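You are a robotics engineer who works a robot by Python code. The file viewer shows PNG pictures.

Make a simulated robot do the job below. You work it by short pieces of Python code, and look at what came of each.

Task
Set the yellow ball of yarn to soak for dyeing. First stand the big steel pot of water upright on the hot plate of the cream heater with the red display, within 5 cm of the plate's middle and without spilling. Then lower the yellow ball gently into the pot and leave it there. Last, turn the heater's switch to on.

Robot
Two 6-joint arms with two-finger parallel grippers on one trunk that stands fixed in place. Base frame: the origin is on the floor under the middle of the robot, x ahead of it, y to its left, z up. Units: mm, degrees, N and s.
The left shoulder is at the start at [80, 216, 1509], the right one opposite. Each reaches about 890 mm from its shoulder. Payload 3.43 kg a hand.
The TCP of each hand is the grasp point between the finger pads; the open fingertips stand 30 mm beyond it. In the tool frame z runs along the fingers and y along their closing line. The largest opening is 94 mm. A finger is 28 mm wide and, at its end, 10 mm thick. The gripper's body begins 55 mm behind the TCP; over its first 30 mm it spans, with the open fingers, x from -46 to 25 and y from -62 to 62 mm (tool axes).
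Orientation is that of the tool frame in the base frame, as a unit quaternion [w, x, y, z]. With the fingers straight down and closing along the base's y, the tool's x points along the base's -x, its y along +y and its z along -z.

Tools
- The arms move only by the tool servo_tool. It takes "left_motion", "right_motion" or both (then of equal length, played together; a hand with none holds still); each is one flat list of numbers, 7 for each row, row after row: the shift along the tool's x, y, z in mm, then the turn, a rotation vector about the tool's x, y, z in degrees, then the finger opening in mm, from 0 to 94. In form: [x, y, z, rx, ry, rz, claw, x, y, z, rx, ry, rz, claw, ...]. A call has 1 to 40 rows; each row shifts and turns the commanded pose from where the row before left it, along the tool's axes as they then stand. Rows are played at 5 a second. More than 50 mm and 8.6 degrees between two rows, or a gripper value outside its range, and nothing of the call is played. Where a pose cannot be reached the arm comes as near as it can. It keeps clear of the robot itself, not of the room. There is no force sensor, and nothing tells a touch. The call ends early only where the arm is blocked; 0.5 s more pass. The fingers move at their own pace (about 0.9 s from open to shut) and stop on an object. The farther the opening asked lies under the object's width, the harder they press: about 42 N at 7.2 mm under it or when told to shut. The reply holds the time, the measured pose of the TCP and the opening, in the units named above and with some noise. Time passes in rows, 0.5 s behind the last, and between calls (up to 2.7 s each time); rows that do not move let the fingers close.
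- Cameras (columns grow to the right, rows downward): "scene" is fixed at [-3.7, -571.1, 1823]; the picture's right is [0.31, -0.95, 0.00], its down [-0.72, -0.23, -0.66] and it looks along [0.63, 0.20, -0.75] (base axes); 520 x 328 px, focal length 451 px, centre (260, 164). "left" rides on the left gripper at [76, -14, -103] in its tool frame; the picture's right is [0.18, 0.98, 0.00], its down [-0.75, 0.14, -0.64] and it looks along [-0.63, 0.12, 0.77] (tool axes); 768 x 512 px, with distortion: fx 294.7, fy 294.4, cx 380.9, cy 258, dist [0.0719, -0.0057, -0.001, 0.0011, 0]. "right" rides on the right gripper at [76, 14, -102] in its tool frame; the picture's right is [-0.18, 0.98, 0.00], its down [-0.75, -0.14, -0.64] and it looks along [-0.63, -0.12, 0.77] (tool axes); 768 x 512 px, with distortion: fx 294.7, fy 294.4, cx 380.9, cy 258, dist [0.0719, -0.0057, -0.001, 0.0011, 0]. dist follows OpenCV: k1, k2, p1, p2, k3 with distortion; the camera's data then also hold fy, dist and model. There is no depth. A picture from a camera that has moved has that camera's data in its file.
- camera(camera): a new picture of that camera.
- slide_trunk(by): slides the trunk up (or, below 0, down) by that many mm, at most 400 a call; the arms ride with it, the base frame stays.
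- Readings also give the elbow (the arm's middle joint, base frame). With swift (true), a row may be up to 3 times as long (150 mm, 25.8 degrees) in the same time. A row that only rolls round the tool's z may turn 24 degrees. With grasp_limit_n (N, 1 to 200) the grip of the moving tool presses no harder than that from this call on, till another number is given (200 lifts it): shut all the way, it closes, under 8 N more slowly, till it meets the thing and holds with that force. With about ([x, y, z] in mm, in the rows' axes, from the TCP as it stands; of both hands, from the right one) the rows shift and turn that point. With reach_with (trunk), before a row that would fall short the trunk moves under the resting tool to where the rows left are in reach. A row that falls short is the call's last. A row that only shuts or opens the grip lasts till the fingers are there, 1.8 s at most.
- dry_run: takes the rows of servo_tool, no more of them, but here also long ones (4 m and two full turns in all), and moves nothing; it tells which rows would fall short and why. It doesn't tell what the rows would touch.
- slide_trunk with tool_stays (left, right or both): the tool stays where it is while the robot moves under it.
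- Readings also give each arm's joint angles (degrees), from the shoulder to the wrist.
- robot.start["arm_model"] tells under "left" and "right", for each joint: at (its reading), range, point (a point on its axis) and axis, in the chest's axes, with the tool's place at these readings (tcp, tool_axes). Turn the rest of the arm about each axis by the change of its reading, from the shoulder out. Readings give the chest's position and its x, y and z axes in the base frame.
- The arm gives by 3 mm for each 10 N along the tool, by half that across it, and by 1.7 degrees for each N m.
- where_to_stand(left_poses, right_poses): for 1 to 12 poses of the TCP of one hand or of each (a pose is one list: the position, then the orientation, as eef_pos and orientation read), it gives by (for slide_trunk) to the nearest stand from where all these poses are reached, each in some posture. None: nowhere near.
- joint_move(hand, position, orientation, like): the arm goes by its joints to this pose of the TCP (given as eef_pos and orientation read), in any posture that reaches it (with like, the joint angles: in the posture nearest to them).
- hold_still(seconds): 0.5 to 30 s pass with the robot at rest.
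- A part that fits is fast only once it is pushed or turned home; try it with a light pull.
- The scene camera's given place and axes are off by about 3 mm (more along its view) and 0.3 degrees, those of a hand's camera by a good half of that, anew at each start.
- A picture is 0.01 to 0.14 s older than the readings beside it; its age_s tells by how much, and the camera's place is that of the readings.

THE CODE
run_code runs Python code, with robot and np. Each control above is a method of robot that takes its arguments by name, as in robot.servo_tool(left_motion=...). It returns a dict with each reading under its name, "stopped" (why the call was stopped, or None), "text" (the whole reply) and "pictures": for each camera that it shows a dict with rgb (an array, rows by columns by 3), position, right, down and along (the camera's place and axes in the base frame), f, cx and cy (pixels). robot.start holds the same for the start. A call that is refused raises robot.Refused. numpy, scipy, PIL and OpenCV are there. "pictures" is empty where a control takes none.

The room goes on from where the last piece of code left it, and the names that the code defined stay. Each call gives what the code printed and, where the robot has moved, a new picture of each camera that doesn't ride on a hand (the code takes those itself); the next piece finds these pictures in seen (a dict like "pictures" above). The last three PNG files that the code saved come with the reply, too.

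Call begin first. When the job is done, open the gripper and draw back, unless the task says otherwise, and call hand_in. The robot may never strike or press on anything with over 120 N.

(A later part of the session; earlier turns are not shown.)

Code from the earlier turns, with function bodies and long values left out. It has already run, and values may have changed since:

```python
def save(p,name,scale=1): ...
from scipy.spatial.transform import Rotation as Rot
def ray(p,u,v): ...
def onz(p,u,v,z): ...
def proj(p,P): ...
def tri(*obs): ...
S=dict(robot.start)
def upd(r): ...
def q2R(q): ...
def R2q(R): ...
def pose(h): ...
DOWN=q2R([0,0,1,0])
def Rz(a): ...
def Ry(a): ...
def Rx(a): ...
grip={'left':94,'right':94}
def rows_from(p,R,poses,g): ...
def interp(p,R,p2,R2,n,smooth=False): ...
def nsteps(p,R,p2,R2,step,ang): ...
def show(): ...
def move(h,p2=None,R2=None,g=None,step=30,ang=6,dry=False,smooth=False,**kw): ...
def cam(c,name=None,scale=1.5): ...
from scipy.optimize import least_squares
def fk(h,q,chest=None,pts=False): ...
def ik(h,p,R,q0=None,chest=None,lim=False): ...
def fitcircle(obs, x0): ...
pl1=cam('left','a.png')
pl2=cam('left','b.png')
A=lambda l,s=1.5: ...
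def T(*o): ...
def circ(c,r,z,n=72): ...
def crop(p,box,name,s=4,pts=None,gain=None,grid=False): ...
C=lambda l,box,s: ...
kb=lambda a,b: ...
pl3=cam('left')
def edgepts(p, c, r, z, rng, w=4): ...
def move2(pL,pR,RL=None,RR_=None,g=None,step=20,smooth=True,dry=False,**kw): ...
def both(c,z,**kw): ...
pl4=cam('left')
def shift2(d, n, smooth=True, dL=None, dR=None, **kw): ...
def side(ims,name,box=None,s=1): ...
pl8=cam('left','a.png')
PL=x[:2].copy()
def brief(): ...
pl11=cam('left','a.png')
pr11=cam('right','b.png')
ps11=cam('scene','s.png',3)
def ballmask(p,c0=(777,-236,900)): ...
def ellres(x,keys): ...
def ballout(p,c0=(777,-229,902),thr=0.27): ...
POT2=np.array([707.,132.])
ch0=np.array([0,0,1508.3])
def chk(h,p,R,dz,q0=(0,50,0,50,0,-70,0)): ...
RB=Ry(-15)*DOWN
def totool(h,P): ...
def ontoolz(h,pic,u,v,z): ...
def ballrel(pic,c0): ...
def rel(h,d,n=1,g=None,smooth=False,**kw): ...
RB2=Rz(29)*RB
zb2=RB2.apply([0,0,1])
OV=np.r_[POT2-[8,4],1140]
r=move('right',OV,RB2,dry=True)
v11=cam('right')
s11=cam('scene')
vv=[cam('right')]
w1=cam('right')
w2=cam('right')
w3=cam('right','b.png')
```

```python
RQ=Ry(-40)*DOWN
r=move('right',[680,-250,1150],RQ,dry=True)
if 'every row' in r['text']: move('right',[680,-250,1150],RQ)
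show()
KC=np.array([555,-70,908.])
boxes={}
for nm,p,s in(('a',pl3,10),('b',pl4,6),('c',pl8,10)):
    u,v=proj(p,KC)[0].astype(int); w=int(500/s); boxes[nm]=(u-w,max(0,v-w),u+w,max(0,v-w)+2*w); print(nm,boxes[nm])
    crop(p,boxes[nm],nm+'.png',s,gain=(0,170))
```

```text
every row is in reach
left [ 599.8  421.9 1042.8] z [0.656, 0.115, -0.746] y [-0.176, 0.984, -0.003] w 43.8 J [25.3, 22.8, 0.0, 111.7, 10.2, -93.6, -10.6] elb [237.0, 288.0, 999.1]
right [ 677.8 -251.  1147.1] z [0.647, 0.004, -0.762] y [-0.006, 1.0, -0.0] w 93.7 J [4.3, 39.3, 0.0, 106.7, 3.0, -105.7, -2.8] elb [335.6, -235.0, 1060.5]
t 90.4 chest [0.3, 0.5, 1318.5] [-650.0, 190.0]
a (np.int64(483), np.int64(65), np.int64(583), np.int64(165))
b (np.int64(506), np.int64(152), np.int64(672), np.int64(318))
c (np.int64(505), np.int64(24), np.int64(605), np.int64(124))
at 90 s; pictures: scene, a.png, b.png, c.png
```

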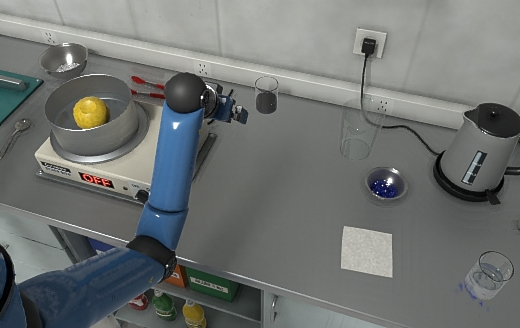

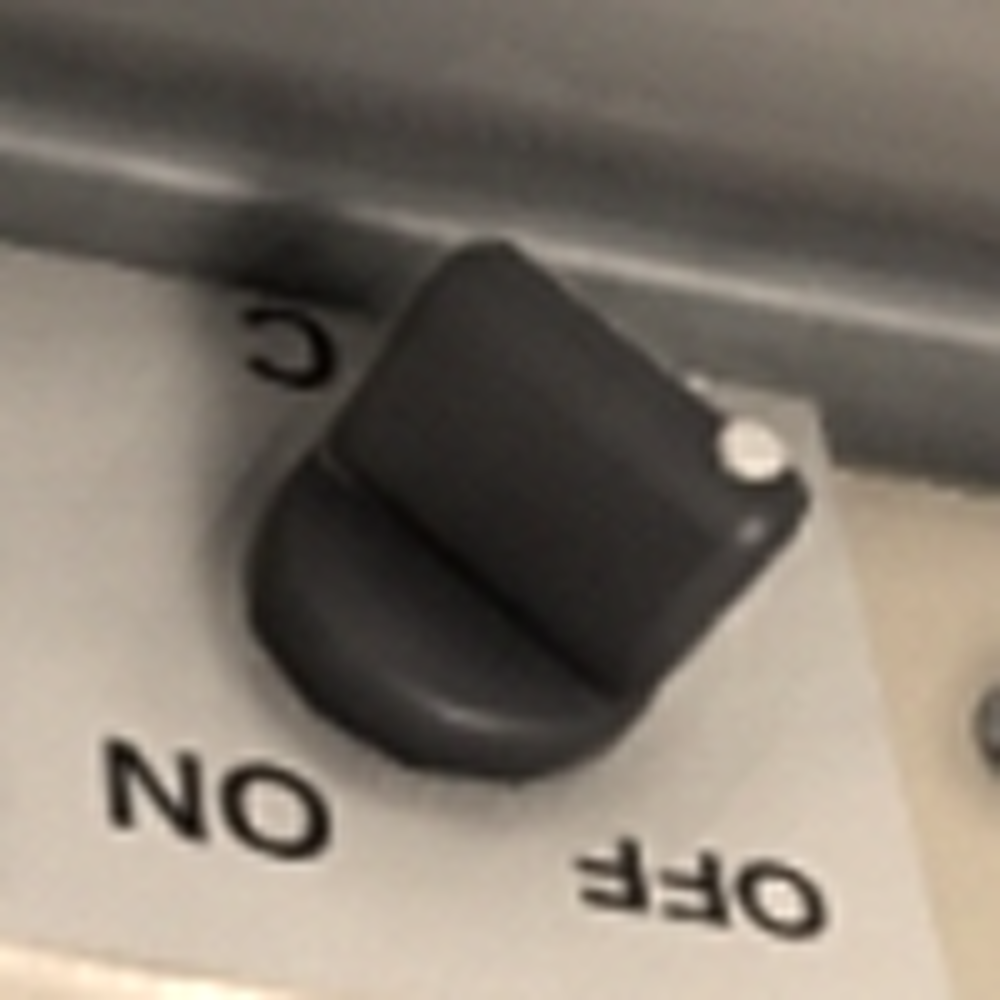

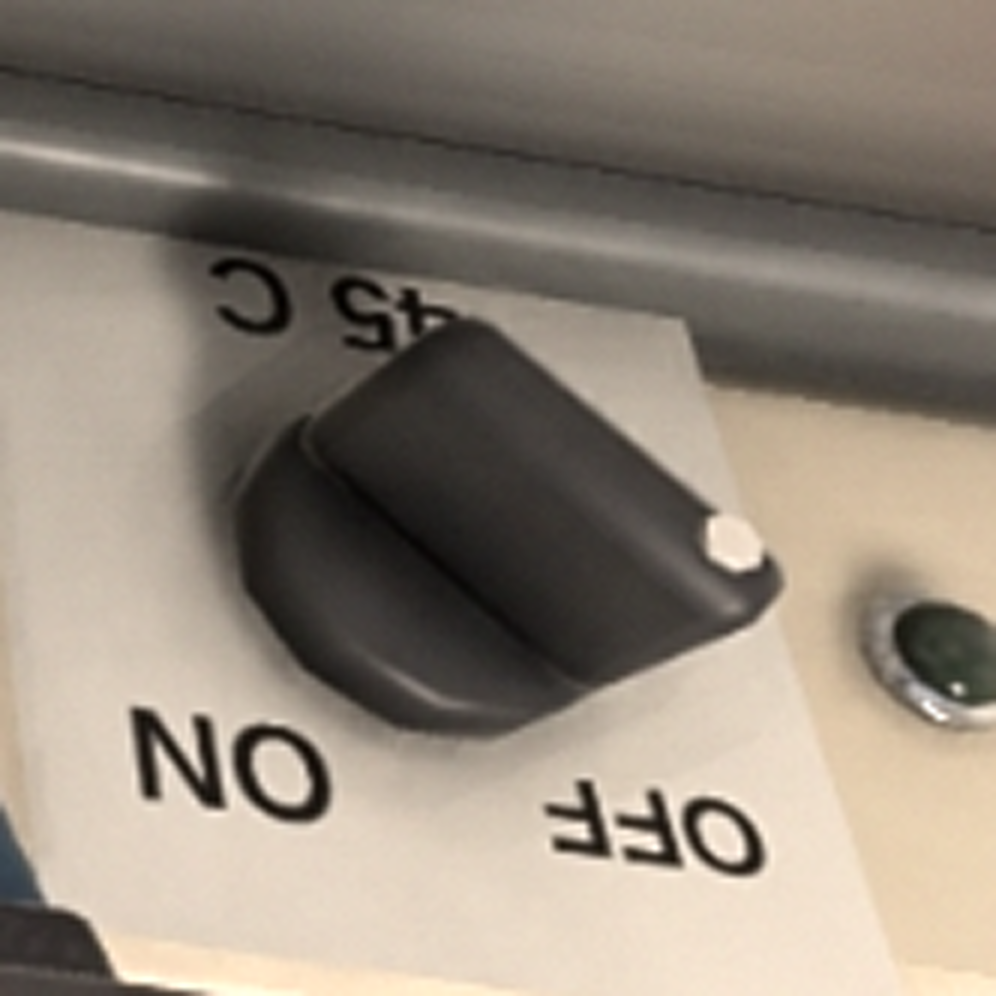

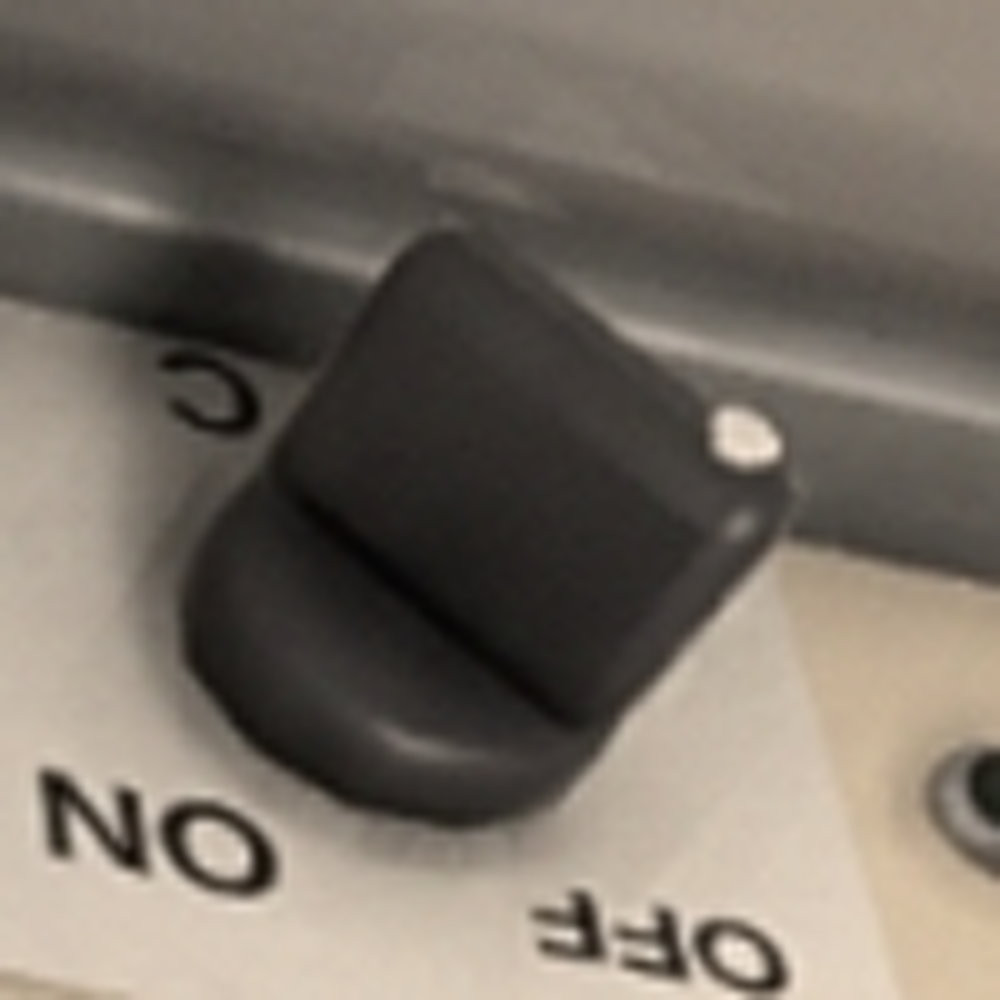

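```python
Ka=lambda uv:(pl3,*C(uv,boxes['a'],10)); Kb=lambda uv:(pl4,*C(uv,boxes['b'],6)); Kc=lambda uv:(pl8,*C(uv,boxes['c'],10))
K2=lambda uv:(pl2,*C(uv,(400,130),6)); K1=lambda uv:(pl1,*C(uv,(290,20),6))
print('dot',tri(Ka((752,449)),Kb((734,542)),Kc((745,437)),K2((622,241)),K1((612,163))))
print('ON',tri(Ka((218,800)),Kb((232,765)),Kc((160,835)),K2((452,372)),K1((403,342))))
print('OFF',tri(Ka((705,888)),Kb((660,828)),Kc((665,945)),K2((652,405)),K1((660,398))))
print('C',tri(Ka((290,350)),Kb((250,297)),Kc((210,395))))
def onx(o3,x):
    o,d=ray(*o3); return o+d*(x-o[0])/d[0]
for X in (541,):
  print('front edge a',[onx(Ka(uv),X) for uv in((510,243),(805,485))])
  print('front edge b',[onx(Kb(uv),X) for uv in((485,322),(780,565))])
for X in (559,):
  print('root a',[onx(Ka(uv),X) for uv in((340,470),(610,695))])
  print('root b',[onx(Kb(uv),X) for uv in((330,470),(560,680))])
  print('root c',[onx(Kc(uv),X) for uv in((295,495),(565,725))])
print('root end',tri(Ka((612,695)),Kb((565,683)),Kc((570,727))),tri(Ka((335,462)),Kb((315,455)),Kc((283,485))))
for X in (563,566):
  for nm,K,pts in(('a',Ka,[(247,590),(280,670),(370,750),(480,780),(570,765),(270,505)]),('b',Kb,[(236,520),(255,610),(320,690),(400,728),(490,738)]),('c',Kc,[(182,625),(225,715),(340,800),(460,828),(550,800),(215,525)])):
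    P=np.array([onx(K(uv),X) for uv in pts])[:,1:]
    s=least_squares(lambda x:np.linalg.norm(P-x[:2],axis=1)-x[2],[-70,908,16]); print(X,nm,s.x)
```

```text
dot (array([542.5, -62.1, 916.4]), [0.8, 0.8, 1.8, 0.3, 1.8])
ON (array([567.7, -89.6, 930.9]), [1.1, 0.8, 1.7, 0.5, 1.5])
OFF (array([567.6, -48.9, 931.4]), [1.0, 0.6, 1.8, 0.7, 1.3])
C (array([567.6, -79.5, 877.3]), [1.6, 0.3, 1.4])
front edge a [array([541. , -79. , 899.7]), array([541. , -59. , 920.1])]
front edge b [array([541. , -81.7, 899.9]), array([541. , -61.5, 920. ])]
root a [array([559. , -81. , 901.6]), array([559. , -60.9, 921.3])]
root b [array([559. , -82.3, 904.1]), array([559. , -64.5, 922.9])]
root c [array([559. , -83.9, 905. ]), array([559. , -65.4, 924.8])]
root end (array([559.9, -62.3, 922.1]), [1.8, 0.7, 1.2]) (array([559.5, -82.7, 901.8]), [1.4, 0.4, 1.1])
563 a [-71.3 911.7  16.3]
563 b [-74.2 912.7  15.8]
563 c [-75.4 915.6  16.6]
566 a [-68.9 907.7  16.6]
566 b [-71.4 910.8  16.1]
566 c [-72.3 910.5  17. ]
at 90 s; pictures: none, as the robot has not moved
```

```python
KY,KZ=-69.3,909.
FLIP=Rot.from_euler('z',180,degrees=True)
def knobpose(phi,pitch,flip,back=0,xc=557.):
    R0=Ry(-(90-pitch))*DOWN
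    if flip:R0=R0*FLIP
    z=R0.apply([0,0,1]); pr_=np.radians(pitch)
    # fingertip's end centre: its leading corner stays at x=xc
    tip=np.array([xc-14*np.sin(pr_),0,-4.0])
    p0=tip-(30+back)*z
    return np.array([0,KY,KZ])+Rx(phi).apply(p0),Rx(phi)*R0
def lowest(h,p,R):
    body=np.array([[x,y,z] for x in(-46,25) for y in(-62,62) for z in(-55,-85)]+[[x,y,-120] for x in(-50,35) for y in(-65,65)])
    cy=14 if h=='right' else -14
    camb=np.array([[85+a,cy+b,-110+c] for a in(-22,22) for b in(-20,20) for c in(-22,22)])
    return (R.apply(body)+p)[:,2].min(),(R.apply(camb)+p)[:,2].min()
for pitch in (30,40,50):
  for flip in(0,1):
    print('pitch',pitch,'flip',flip,'low',np.array([lowest('right',*knobpose(f,pitch,flip)) for f in(-45,0,50)]).round(0).tolist())
    for h in('right','left'):
      for dz in(0,-100,-190):
        best=None
        for q0 in([0,20,0,80,0,-40,0],[0,20,0,80,60,-40,0],[0,20,0,80,-60,-40,0],[0,20,0,80,0,-40,150],[0,20,0,80,0,-40,-150],[0,0,0,80,0,40,0]):
            q=np.array(q0,float);Q=[];mm=999
            for f in(-45,-20,0,20,50):
                q,e,m=ik(h,*knobpose(f,pitch,flip),q,ch0+[0,0,dz]); Q.append(q); mm=min(mm,m if e<.5 else -999)
            if best is None or mm>best[0]: best=(mm,np.array(Q))
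        Q=best[1]; print('   ',h,dz,best[0],'start',Q[0].round(0),'end',Q[-1].round(0),'min|J5|',np.abs(Q[:,5]).min().round(0))
```

```text
pitch 30 flip 0 low [[877.0, 858.0], [926.0, 871.0], [872.0, 880.0]]
    right 0 55.9 start [-40.   6.   0.  60. -80. -57.  57.] end [-13.  -6.   0.  72. -66.  12. 116.] min|J5| 12.0
    right -100 45.1 start [-40.  -0.   0.  87. -69. -63.  34.] end [-13. -12.   0.  97.  38. -18.  14.] min|J5| 18.0
    right -190 29.5 start [-40.  -1.   0. 103. -62. -70.  18.] end [-13. -13.   0. 114.  21. -32.  33.] min|J5| 32.0
    left 0 -999 start [-38.   4.   0.  63. -98. -14. 152.] end [-54.  35.   0.  12. -83. -68.  75.] min|J5| 14.0
    left -100 39.5 start [-38.  -2.   0.  89. -39. -23.  92.] end [-54.  19.   0.  60. -73. -76.  43.] min|J5| 23.0
    left -190 33.9 start [-38.  -3.   0. 106. -24. -37.  75.] end [-54.  16.   0.  80. -70. -81.  26.] min|J5| 37.0
pitch 30 flip 1 low [[864.0, 982.0], [908.0, 1019.0], [861.0, 953.0]]
    right 0 48.8 start [ -40.    6.    0.   60.  -80.  -57. -123.] end [-13.  -6.   0.  72. -66.  12. -64.] min|J5| 12.0
    right -100 5.8 start [ -40.   -0.    0.   87.  -69.  -63. -146.] end [ -13.  -12.    0.   97.   38.  -18. -166.] min|J5| 18.0
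    right -190 10.1 start [ -40.   -1.    0.  103.  -62.  -70. -162.] end [ -13.  -13.    0.  114.   21.  -32. -147.] min|J5| 32.0
    left 0 -999 start [-38.   4.   0.  63. -98. -14. -27.] end [ -54.   35.    0.   12.  -83.  -68. -105.] min|J5| 14.0
    left -100 34.7 start [-38.  -2.   0.  89. -39. -23. -88.] end [ -54.   19.    0.   60.  -73.  -76. -137.] min|J5| 23.0
    left -190 17.7 start [ -38.   -3.    0.  106.  -24.  -37. -105.] end [ -54.   16.    0.   80.  -70.  -81. -154.] min|J5| 37.0
pitch 40 flip 0 low [[887.0, 878.0], [940.0, 899.0], [882.0, 898.0]]
    right 0 49.8 start [-41.  10.   0.  60. -69. -65.  48.] end [ -7.  -5.   0.  76.  74. -25. -26.] min|J5| 25.0
    right -100 41.3 start [-41.   4.   0.  86. -62. -74.  29.] end [ -7. -10.   0.  99.  45. -35.   6.] min|J5| 35.0
    right -190 27.3 start [-41.   5.   0. 101. -59. -82.  15.] end [ -7. -10.   0. 115.  33. -47.  22.] min|J5| 47.0
    left 0 -999 start [-32.   2.   0.  70.  -8.  -9.  62.] end [-54.  38.   0.  12. -72. -71.  68.] min|J5| 9.0
    left -100 32.0 start [-32.  -2.   0.  93.  -3. -28.  56.] end [-54.  25.   0.  55. -66. -83.  40.] min|J5| 28.0
    left -190 24.7 start [-32.  -2.   0. 109.  -2. -44.  55.] end [-54.  22.   0.  75. -65. -90.  24.] min|J5| 44.0
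pitch 40 flip 1 low [[876.0, 990.0], [924.0, 1029.0], [871.0, 960.0]]
    right 0 -34.4 start [ -41.   10.    0.   60.  -69.  -65. -132.] end [  -7.   -5.    0.   76.   74.  -25. -206.] min|J5| 25.0
    right -100 -1.6 start [ -41.    4.    0.   86.  -62.  -74. -151.] end [  -7.  -10.    0.   99.   45.  -35. -174.] min|J5| 35.0
    right -190 6.6 start [ -41.    5.    0.  101.  -59.  -82. -165.] end [  -7.  -10.    0.  115.   33.  -47. -158.] min|J5| 47.0
    left 0 -999 start [ -32.    2.    0.   70.   -9.   -9. -118.] end [ -54.   38.    0.   12.  -72.  -71. -112.] min|J5| 9.0
    left -100 32.0 start [ -32.   -2.    0.   93.   -3.  -28. -124.] end [ -54.   25.    0.   55.  -66.  -83. -140.] min|J5| 28.0
    left -190 16.3 start [ -32.   -2.    0.  109.   -2.  -44. -125.] end [ -54.   22.    0.   75.  -65.  -90. -156.] min|J5| 44.0
pitch 50 flip 0 low [[897.0, 897.0], [954.0, 927.0], [890.0, 916.0]]
    right 0 42.2 start [-41.  14.   0.  58. -60. -73.  43.] end [ -2.  -3.   0.  77.  63. -39. -17.] min|J5| 39.0
    right -100 31.5 start [-41.  10.   0.  83. -57. -84.  26.] end [ -2.  -6.   0.  99.  47. -50.   4.] min|J5| 50.0
    right -190 22.6 start [-41.  11.   0.  98. -56. -92.  12.] end [ -2.  -5.   0. 114.  40. -62.  18.] min|J5| 62.0
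    left 0 -999 start [-27.   3.   0.  73.  31. -22.  21.] end [-53.  41.   0.  12. -63. -74.  63.] min|J5| 22.0
    left -100 25.7 start [-27.  -0.   0.  95.  18. -39.  36.] end [-53.  31.   0.  48. -60. -89.  41.] min|J5| 39.0
    left -190 16.6 start [-27.   1.   0. 109.  14. -55.  42.] end [-53.  29.   0.  69. -61. -98.  25.] min|J5| 55.0
pitch 50 flip 1 low [[887.0, 994.0], [941.0, 1036.0], [882.0, 965.0]]
    right 0 -25.2 start [ -41.   14.    0.   58.  -60.  -73. -137.] end [  -2.   -3.    0.   77.   63.  -39. -197.] min|J5| 39.0
    right -100 -3.6 start [ -41.   10.    0.   83.  -57.  -84. -154.] end [  -2.   -6.    0.   99.   47.  -50. -176.] min|J5| 50.0
    right -190 4.5 start [ -41.   11.    0.   98.  -56.  -92. -168.] end [  -2.   -5.    0.  114.   40.  -62. -162.] min|J5| 62.0
    left 0 -999 start [ -27.    3.    0.   73.   31.  -22. -159.] end [ -53.   41.    0.   12.  -63.  -74. -117.] min|J5| 22.0
    left -100 25.7 start [ -27.   -0.    0.   95.   18.  -39. -144.] end [ -53.   31.    0.   48.  -60.  -89. -139.] min|J5| 39.0
    left -190 16.5 start [ -27.    1.    0.  109.   14.  -55. -138.] end [ -53.   29.    0.   69.  -61.  -98. -155.] min|J5| 55.0
at 90 s; pictures: none, as the robot has not moved
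```

```python
def knobpose(phi,pitch=42,back=0,xc=557.):
    R0=Ry(-(90-pitch))*DOWN
    z=R0.apply([0,0,1]); pr_=np.radians(pitch)
    tip=np.array([xc-14*np.sin(pr_),0,-6.0])
    p0=tip-(30+back)*z
    return np.array([0,KY,KZ])+Rx(phi).apply(p0),Rx(phi)*R0
upd(robot.slide_trunk(by=90))
pp,Rp=knobpose(-45,back=50); print(pp)
Rm=Rx(-20)*Ry(-48)*DOWN; pm=np.array([490,-100,1070.])
p,R=pose('right')
poses=interp(p,R,pm,Rm,12)+interp(pm,Rm,pp,Rp,10)
rows=rows_from(p,R,poses,34)
t=robot.dry_run(right_motion=rows)['text']; print(t)
if 'every row' in t:
    move('right',pm,Rm,g=34); show()
    move('right',pp,Rp,step=20,ang=5); show()
k1=cam('right','a.png'); cam('scene','s.png',3);
```

```text
[488.2 -35.7 942.6]
every row is in reach
left [ 600.1  421.5 1133.4] z [0.656, 0.116, -0.746] y [-0.178, 0.984, -0.004] w 43.8 J [25.3, 22.8, 0.0, 111.7, 10.2, -93.7, -10.5] elb [237.6, 289.2, 1088.1]
right [ 488.5  -99.6 1071.7] z [0.741, -0.231, -0.631] y [0.003, 0.94, -0.342] w 60.6 J [-32.5, -1.7, 0.0, 127.6, -36.4, -88.0, 12.2] elb [103.3, -201.1, 1045.8]
t 94.5 chest [0.3, -1.0, 1409.2] [-740.0, 100.0]
left [ 601.3  422.1 1131.8] z [0.657, 0.116, -0.745] y [-0.178, 0.984, -0.004] w 43.8 J [25.3, 22.8, 0.0, 111.7, 10.2, -93.7, -10.5] elb [237.6, 289.2, 1088.1]
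right [487.8 -33.4 944.4] z [0.741, -0.478, -0.471] y [0.007, 0.707, -0.707] w 35.9 J [-47.6, 3.4, 0.0, 91.6, -60.9, -83.9, 27.6] elb [118.1, -173.0, 1047.4]
t 97.3 chest [0.9, 1.7, 1407.5] [-740.0, 100.0]
at 97 s; pictures: scene, a.png, s.png
```

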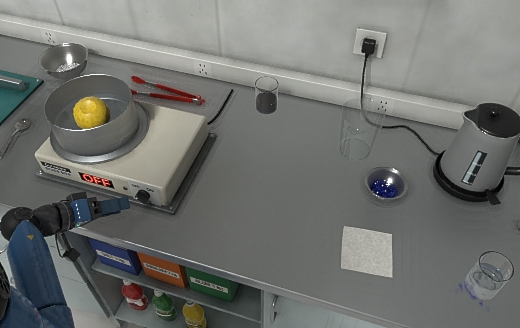

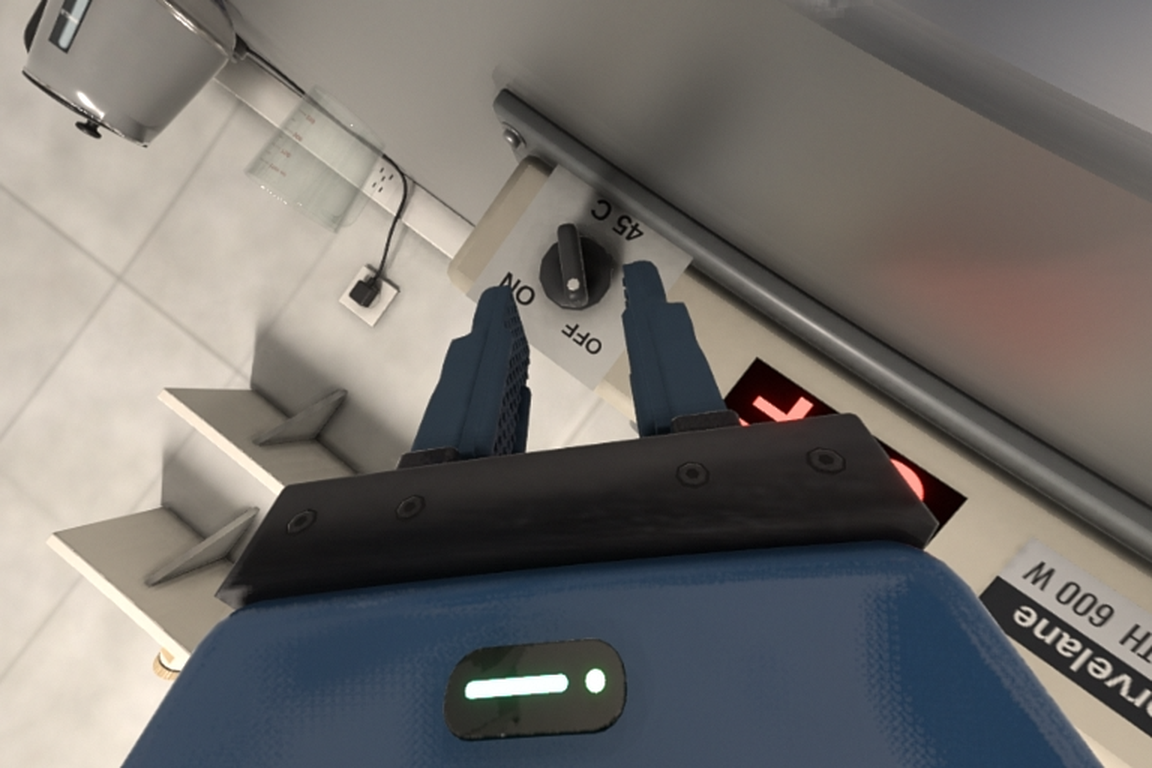

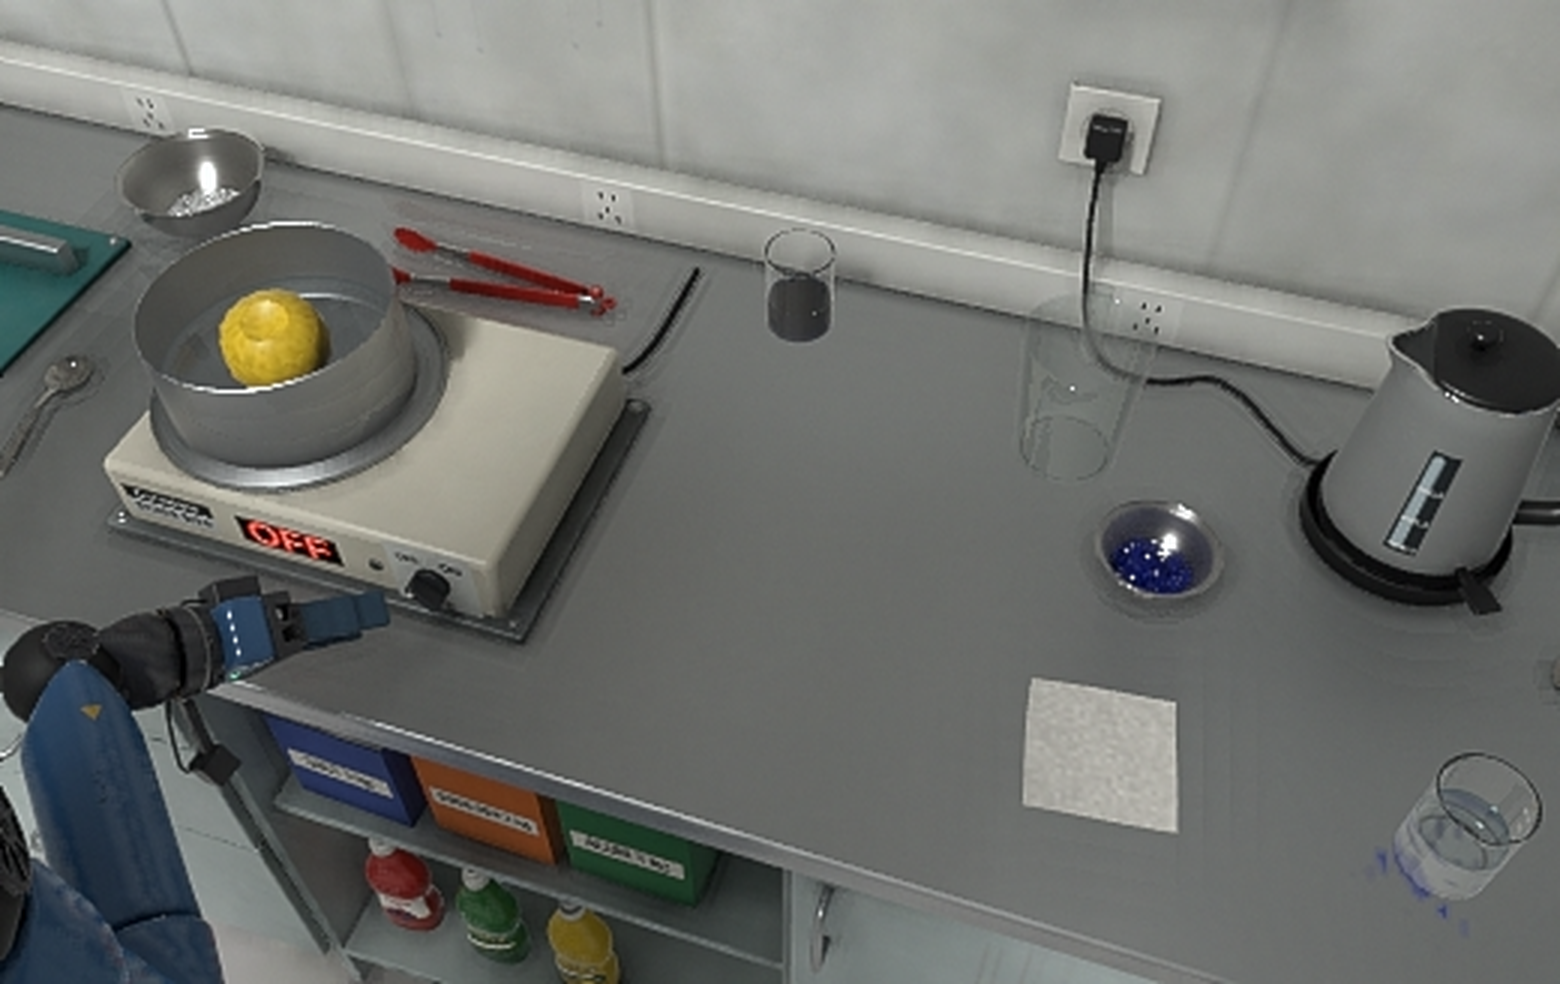

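```python
th=np.linspace(0,2*np.pi,24,endpoint=False)
def knobpts(phi):
    disc=np.stack([np.full(24,565.),KY+16.3*np.cos(th),KZ+16.3*np.sin(th)],1)
    bar=np.array([[542.5,0,s] for s in(-15,-10,0,10,15)]); bar=Rx(phi).apply(bar)+[0,KY,KZ]
    return [disc,bar]
crop(k1,(330,125,440,235),'a.png',8,knobpts(-45),gain=(0,170))
move('right',*knobpose(-45,back=22),step=10); show()
k2=cam('right'); crop(k2,(310,110,460,260),'b.png',6,knobpts(-45),gain=(0,170))
```

```text
left [ 601.2  421.9 1131.9] z [0.657, 0.116, -0.745] y [-0.178, 0.984, -0.004] w 43.8 J [25.3, 22.8, 0.0, 111.7, 10.2, -93.7, -10.5] elb [237.6, 289.2, 1088.1]
right [508.3 -49.6 926.2] z [0.743, -0.473, -0.473] y [-0.0, 0.706, -0.708] w 35.9 J [-43.5, 4.0, 0.0, 88.1, -60.7, -78.6, 28.0] elb [125.5, -172.4, 1048.8]
t 98.7 chest [0.8, 1.6, 1407.5] [-740.0, 100.0]
at 99 s; pictures: scene, a.png, b.png
```

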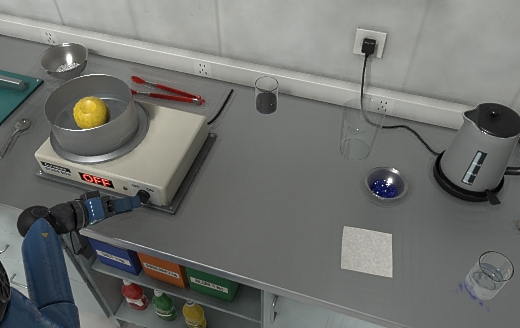

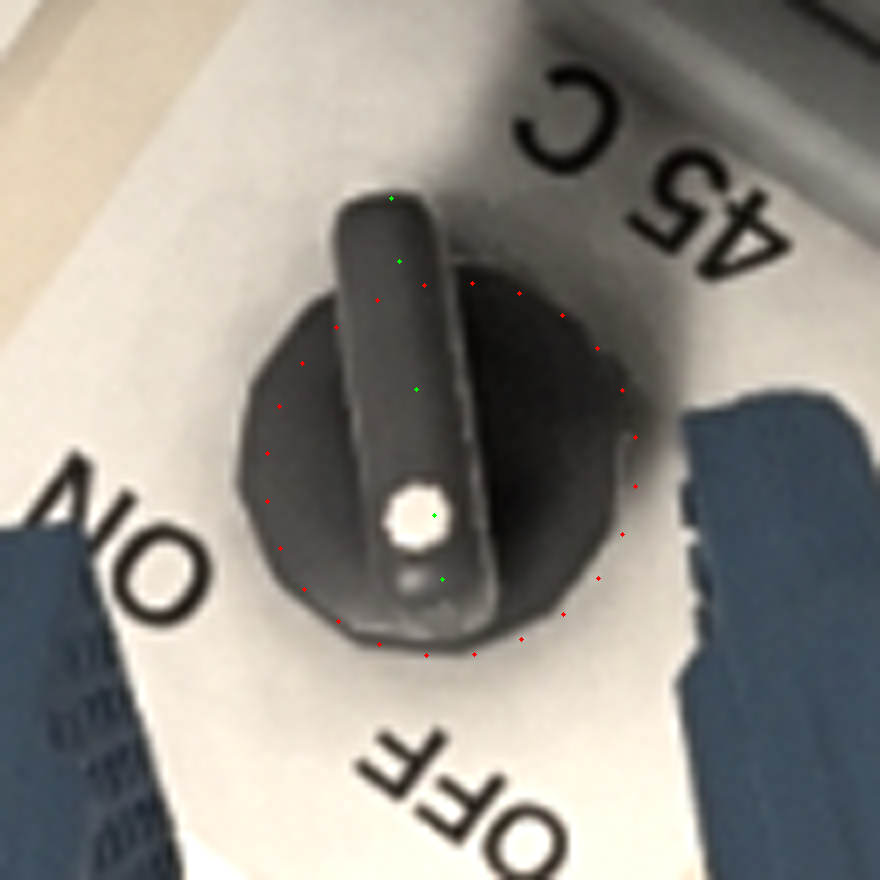

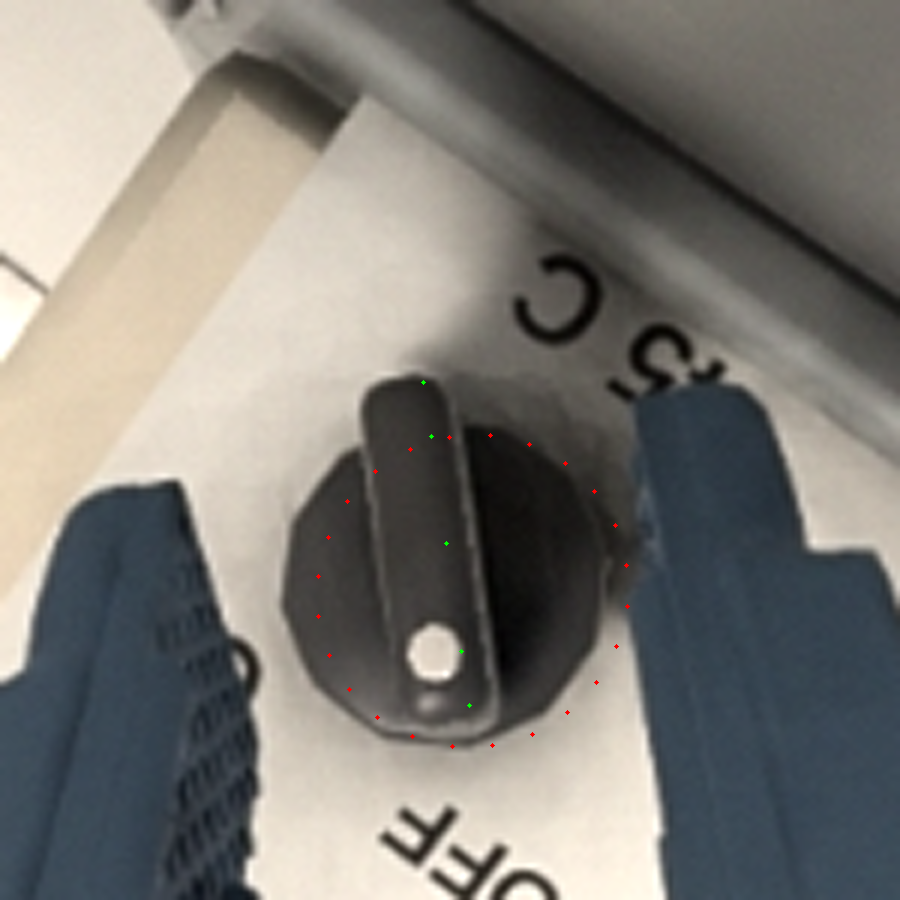

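```python
d1=onx((k1,*C((417,517),(330,125),8)),542.3); d2=onx((k2,*C((433,652),(310,110),6)),542.3); print(d1,d2)
c1=onx((k1,*C((432,458),(330,125),8)),563); c2=onx((k2,*C((446,585),(310,110),6)),563); print(c1,c2)
KY,KZ=(c1[1]+c2[1])/2-0.4,(c1[2]+c2[2])/2+0.4; print(KY,KZ)
move('right',*knobpose(-45,back=10),step=6,g=28)
move('right',*knobpose(-45,back=0),step=4); show()
k3=cam('right'); crop(k3,(290,110,490,310),'a.png',4,knobpts(-45),gain=(0,170))
crop(cam('scene'),(60,150,200,260),'s.png',7)
```

```text
[542.3 -63.2 917. ] [542.3 -64.2 917.7]
[563.  -70.6 909.4] [563.  -71.3 910.2]
-71.36368976281207 910.174377606587
left [ 601.3  422.  1131.9] z [0.657, 0.116, -0.745] y [-0.178, 0.984, -0.004] w 43.8 J [25.3, 22.8, 0.0, 111.7, 10.2, -93.7, -10.5] elb [237.6, 289.2, 1088.1]
right [525.7 -60.2 919.7] z [0.744, -0.471, -0.474] y [-0.003, 0.707, -0.707] w 28.1 J [-40.6, 4.9, 0.0, 85.7, -60.5, -75.4, 27.8] elb [131.1, -169.3, 1050.9]
t 101.8 chest [0.9, 1.6, 1407.5] [-740.0, 100.0]
at 102 s; pictures: scene, a.png, s.png
```

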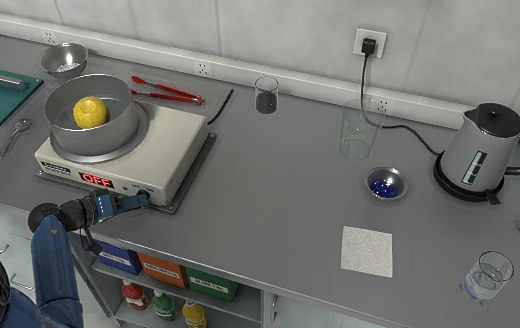

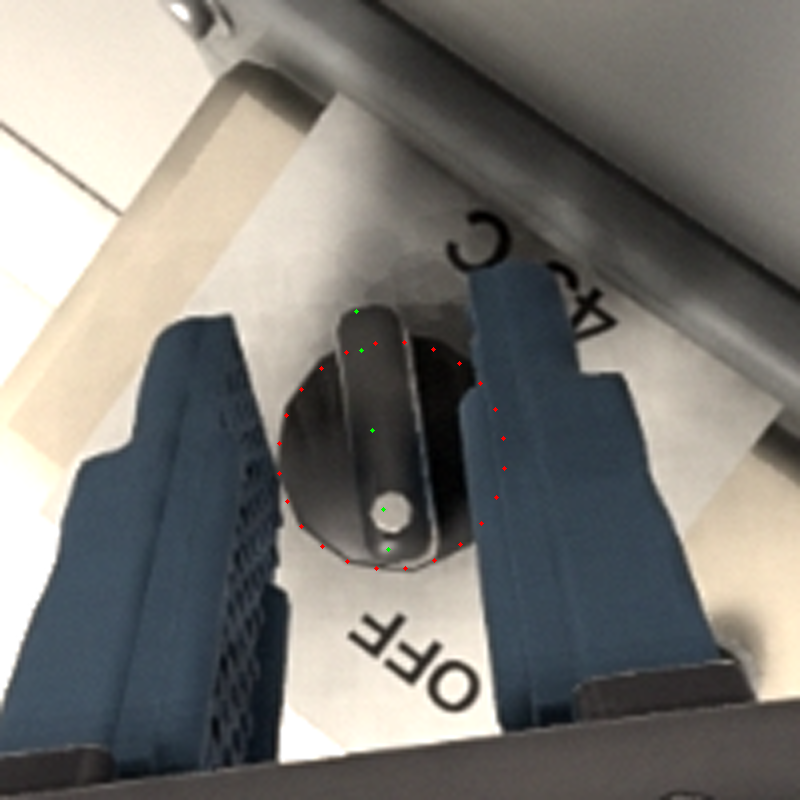

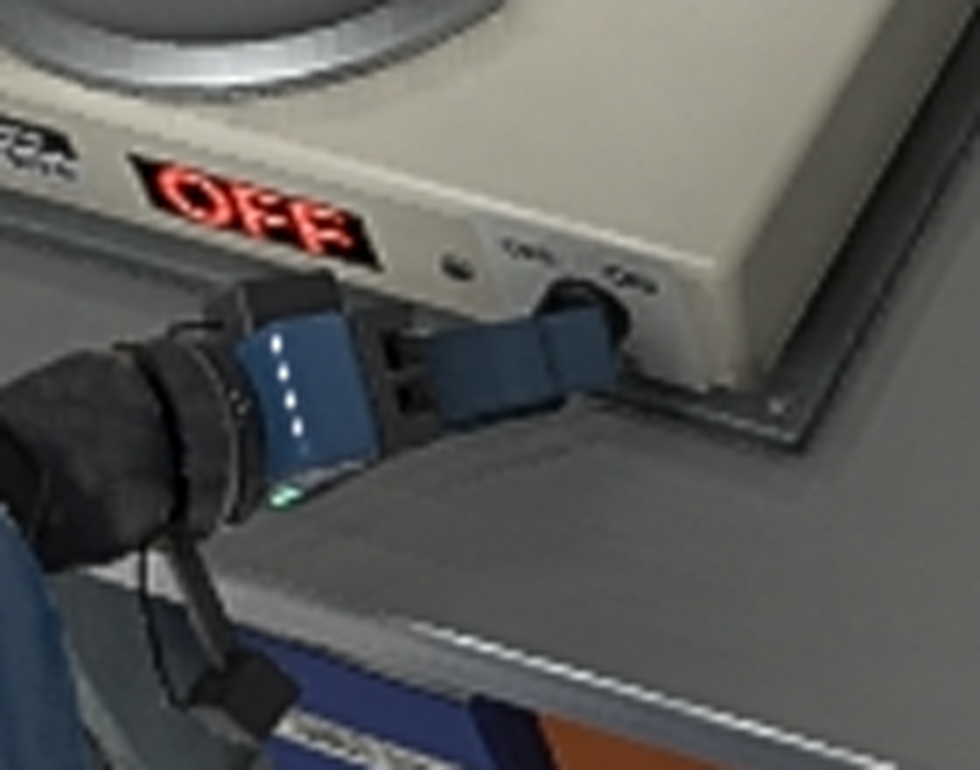

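```python
upd(robot.servo_tool(right_motion=[0,1.0,0,0,0,0,28]))
grip['right']=0
upd(robot.servo_tool(right_motion=[0,0,0,0,0,0,0]*2,grasp_limit_n=25)); show()
def phi_now():
    y=pose('right')[1].apply([0,1,0]); return np.degrees(np.arctan2(y[2],y[1]))
def turn(a,b,st=5):
    n=int(np.ceil(abs(b-a)/st)); fs=np.linspace(a,b,n+1)
    rows=rows_from(*knobpose(a),[knobpose(f) for f in fs[1:]],grip['right'])
    upd(robot.servo_tool(right_motion=rows))
    print('cmd',b,'meas',round(phi_now(),1),'w',S['right_width'],'pos err',pose('right')[0]-knobpose(phi_now())[0],S['right_joint angles'])
k4=cam('right')
turn(-45,-25); k5=cam('right')
turn(-25,0); k6=cam('right')
side([k4,k5,k6],'a.png',(280,100,500,320),2.4)
crop(cam('scene'),(60,150,200,260),'s.png',7)
```

```text
left [ 601.1  421.9 1132. ] z [0.657, 0.116, -0.745] y [-0.178, 0.984, -0.004] w 43.8 J [25.3, 22.8, 0.0, 111.7, 10.2, -93.7, -10.5] elb [237.6, 289.2, 1088.1]
right [526.  -60.5 920. ] z [0.742, -0.472, -0.476] y [-0.001, 0.71, -0.705] w 8.9 J [-40.7, 5.0, 0.0, 85.7, -60.3, -75.4, 28.0] elb [129.4, -171.1, 1051.4]
t 104.2 chest [0.7, 1.5, 1407.5] [-740.0, 100.0]
cmd -25 meas -24.8 w 8.9 pos err [ 0.1  1.2 -0.8] [-35.4, 0.4, 0.0, 96.5, -45.0, -68.6, 30.4]
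cmd 0 meas 0.3 w 8.9 pos err [0.6 1.5 0.4] [-26.2, -4.6, 0.0, 104.4, -22.5, -57.2, 31.0]
at 107 s; pictures: scene, a.png, s.png
```

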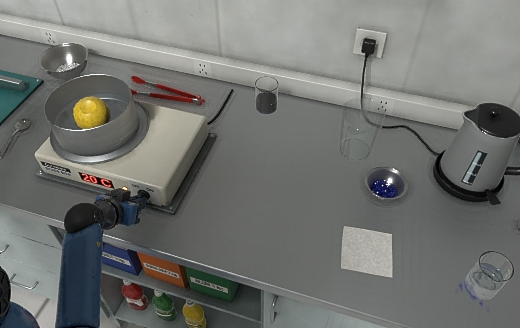

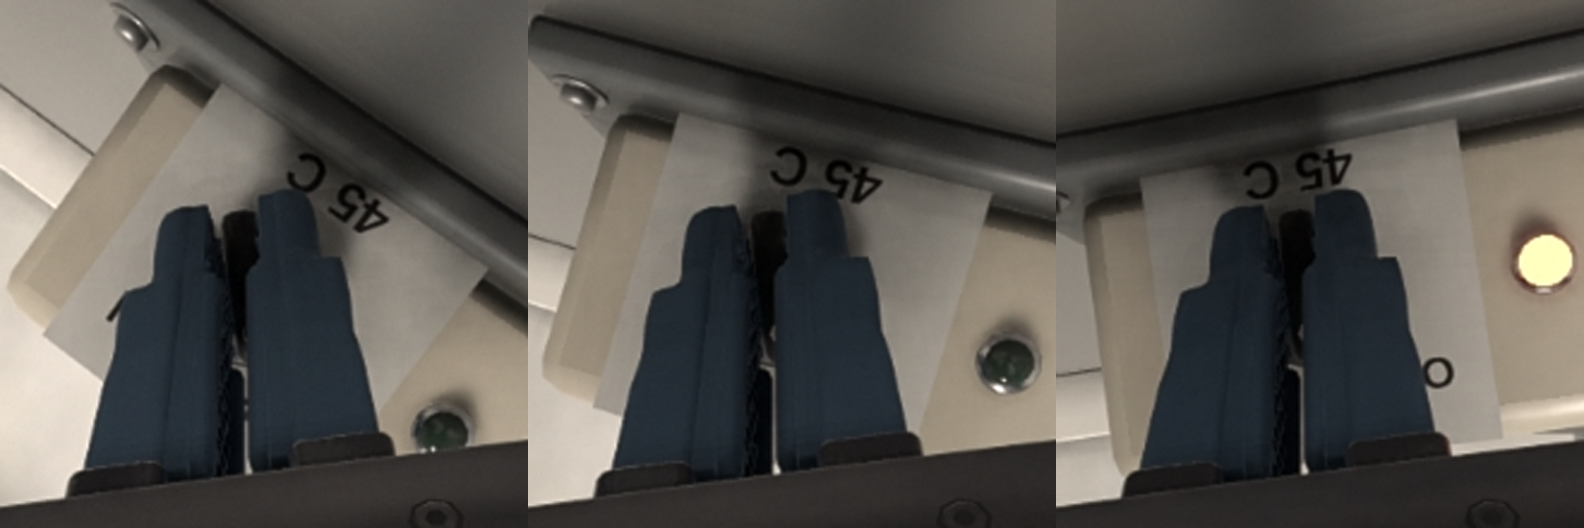

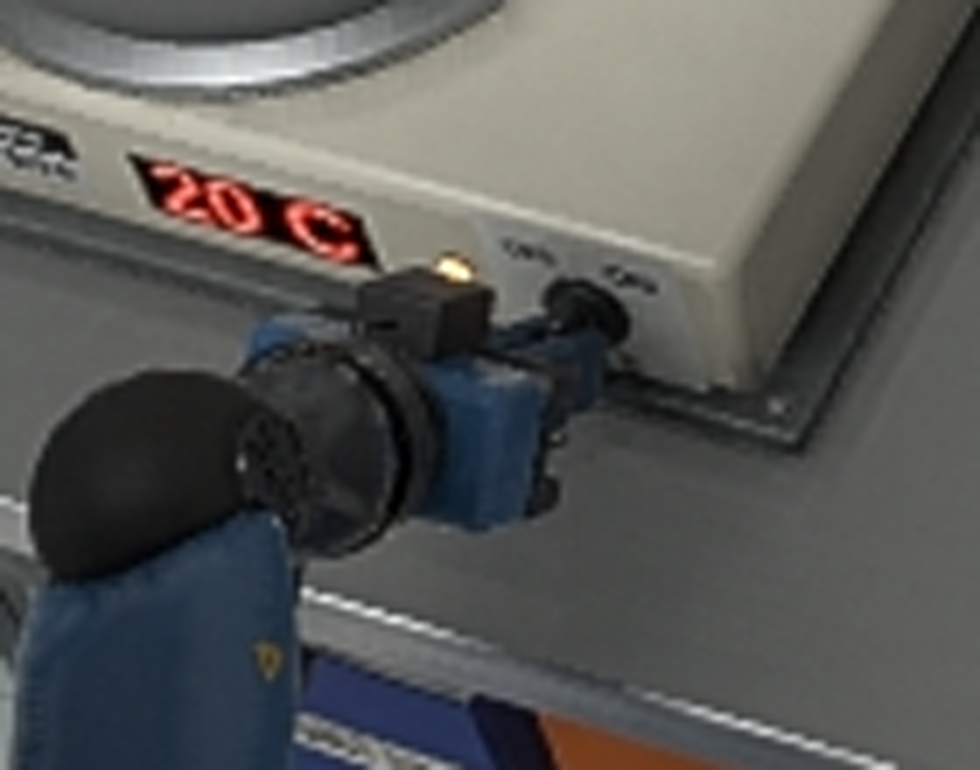

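```python
turn(0,25); turn(25,38); turn(38,44,3); k7=cam('right')
grip['right']=28
upd(robot.servo_tool(right_motion=[0,0,0,0,0,0,28]*2,grasp_limit_n=200)); print(S['right_width'])
k8=cam('right')
upd(robot.servo_tool(right_motion=[0,0,-12,0,0,0,28]*5)); show()
k9=cam('right','b.png')
side([k7,k8,k9],'a.png',(280,100,500,320),2.4)
crop(cam('scene'),(20,130,200,260),'s.png',6)
```

```text
cmd 25 meas 25.3 w 8.9 pos err [-0.7  1.5 -1. ] [-15.3, -8.3, 0.0, 105.5, 6.7, -45.1, 24.2]
cmd 38 meas 38.5 w 8.9 pos err [-0.   1.9 -0.4] [-9.9, -9.2, 0.0, 103.0, 26.3, -40.3, 15.7]
cmd 44 meas 44.2 w 8.9 pos err [-0.7  2.2  0.3] [-7.7, -9.3, 0.0, 101.3, 35.7, -39.0, 10.9]
27.8
left [ 601.3  421.3 1133.2] z [0.657, 0.116, -0.745] y [-0.178, 0.984, -0.004] w 43.8 J [25.3, 22.8, 0.0, 111.7, 10.2, -93.7, -10.5] elb [237.7, 291.4, 1089.1]
right [ 479.9 -108.1  950.6] z [0.739, 0.468, -0.484] y [-0.002, 0.721, 0.693] w 27.8 J [-2.6, -17.1, 0.0, 113.3, 37.7, -45.4, 8.6] elb [6.0, -220.2, 1051.8]
t 112.3 chest [-0.6, -0.0, 1408.5] [-740.0, 100.0]
at 112 s; pictures: scene, b.png, a.png, s.png
```

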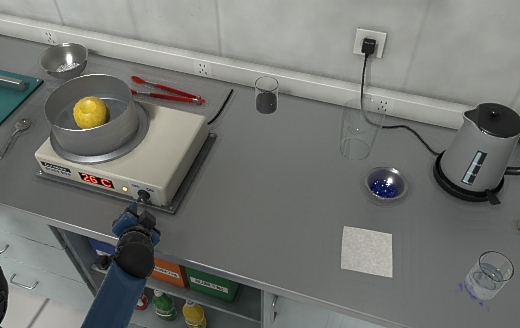

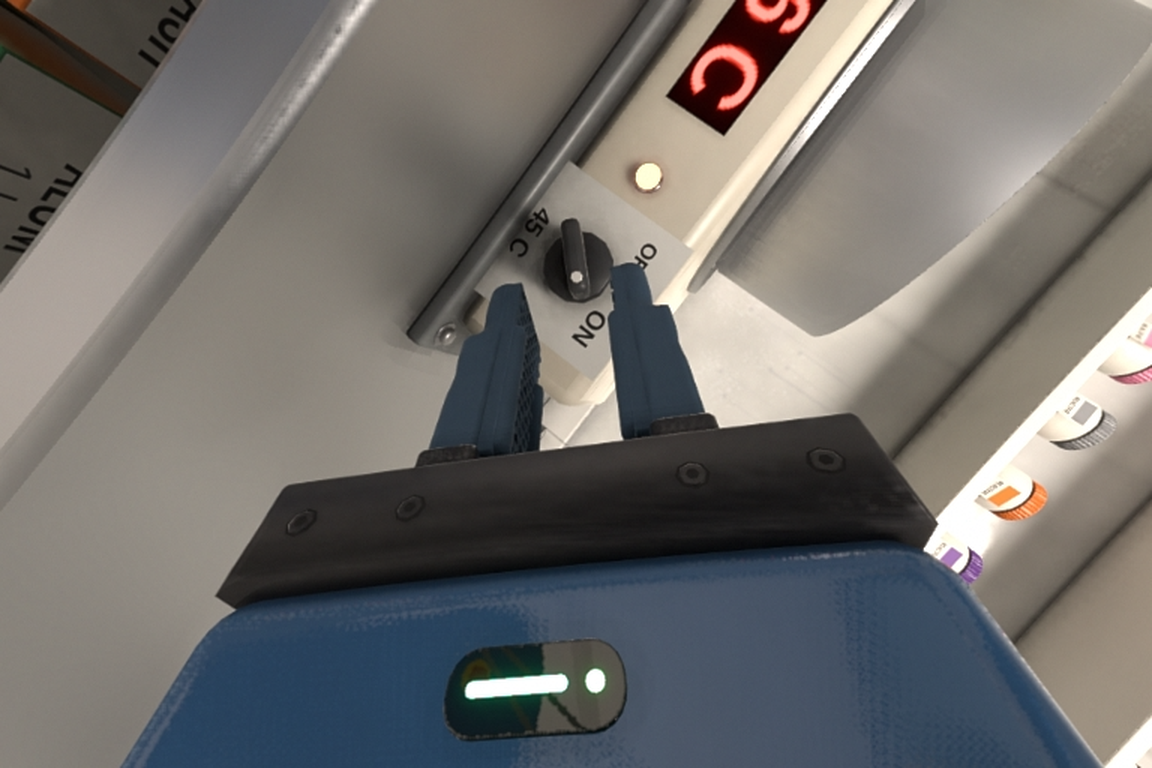

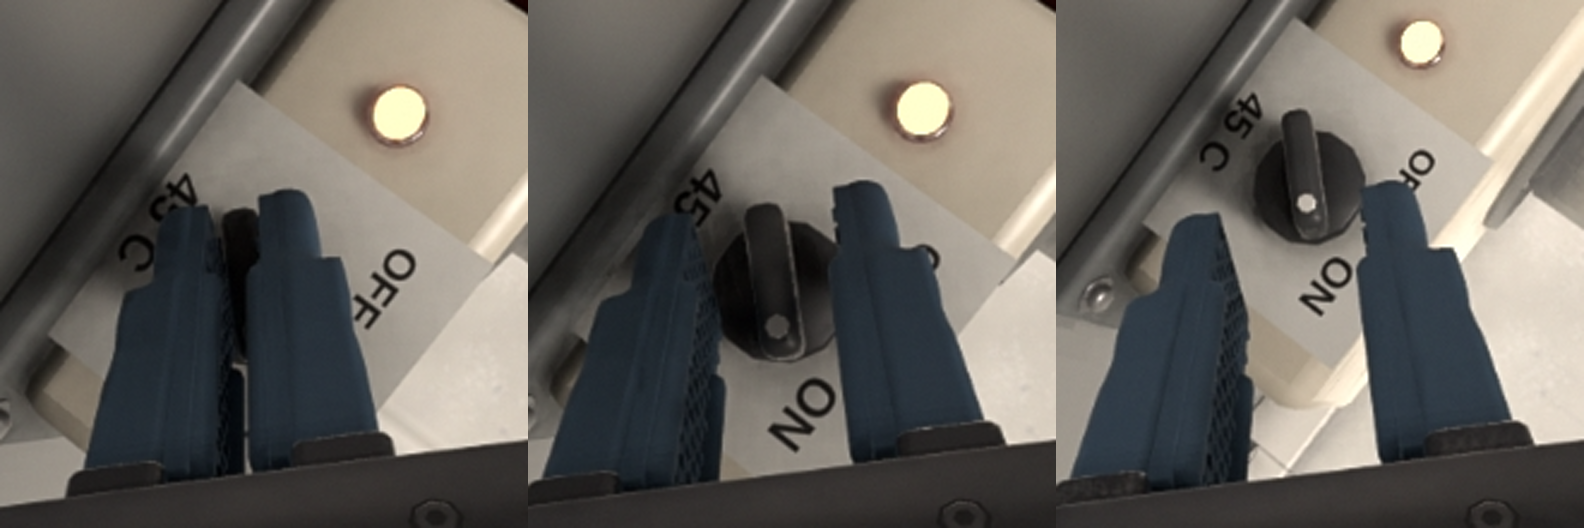

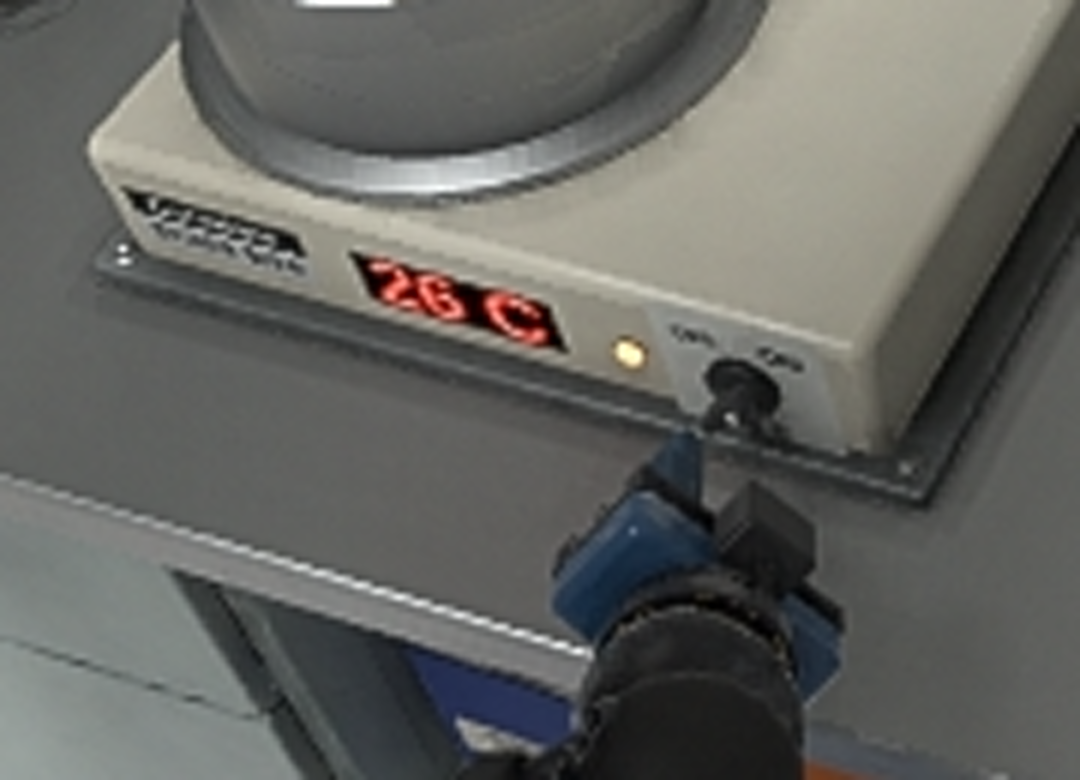

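```python
RF=Ry(-48)*DOWN
r=move('right',[520,-300,1070],RF,dry=True)
if 'every row' in r['text']: move('right',[520,-300,1070],RF,g=94)
upd(robot.slide_trunk(by=100))
rel('left',[0,0,0],1,g=94)
upd(robot.hold_still(seconds=3)); show()
sf=cam('scene')
crop(sf,(0,40,260,240),'a.png',5,[circ(PL,109.5,1052,36)])
side([ps11,sf],'b.png',None,1.6)
fr=cam('right','c.png')
print('pot rim',fitcircle([(p,edgepts(p,POT2,109.5,1051,range(0,360,6),6)) for p in(pl11,pr11,w3)],[707,132,1051,109.5])[0],'plate',PL)
```

```text
every row is in reach
left [ 600.5  421.9 1232.4] z [0.657, 0.116, -0.745] y [-0.178, 0.984, -0.004] w 93.9 J [25.3, 22.9, 0.0, 111.6, 10.2, -93.7, -10.5] elb [235.8, 290.6, 1188.0]
right [ 520.7 -301.3 1168.6] z [0.742, 0.002, -0.67] y [0.002, 1.0, 0.005] w 93.4 J [16.5, -2.1, 0.0, 128.9, 12.5, -80.3, -13.0] elb [102.6, -224.2, 1146.1]
t 120.1 chest [0.5, -0.0, 1508.0] [-840.0, 0.0]
pot rim [ 712.1  133.  1048.1  111.7] plate [709.3 132. ]
at 120 s; pictures: scene, a.png, b.png, c.png
```

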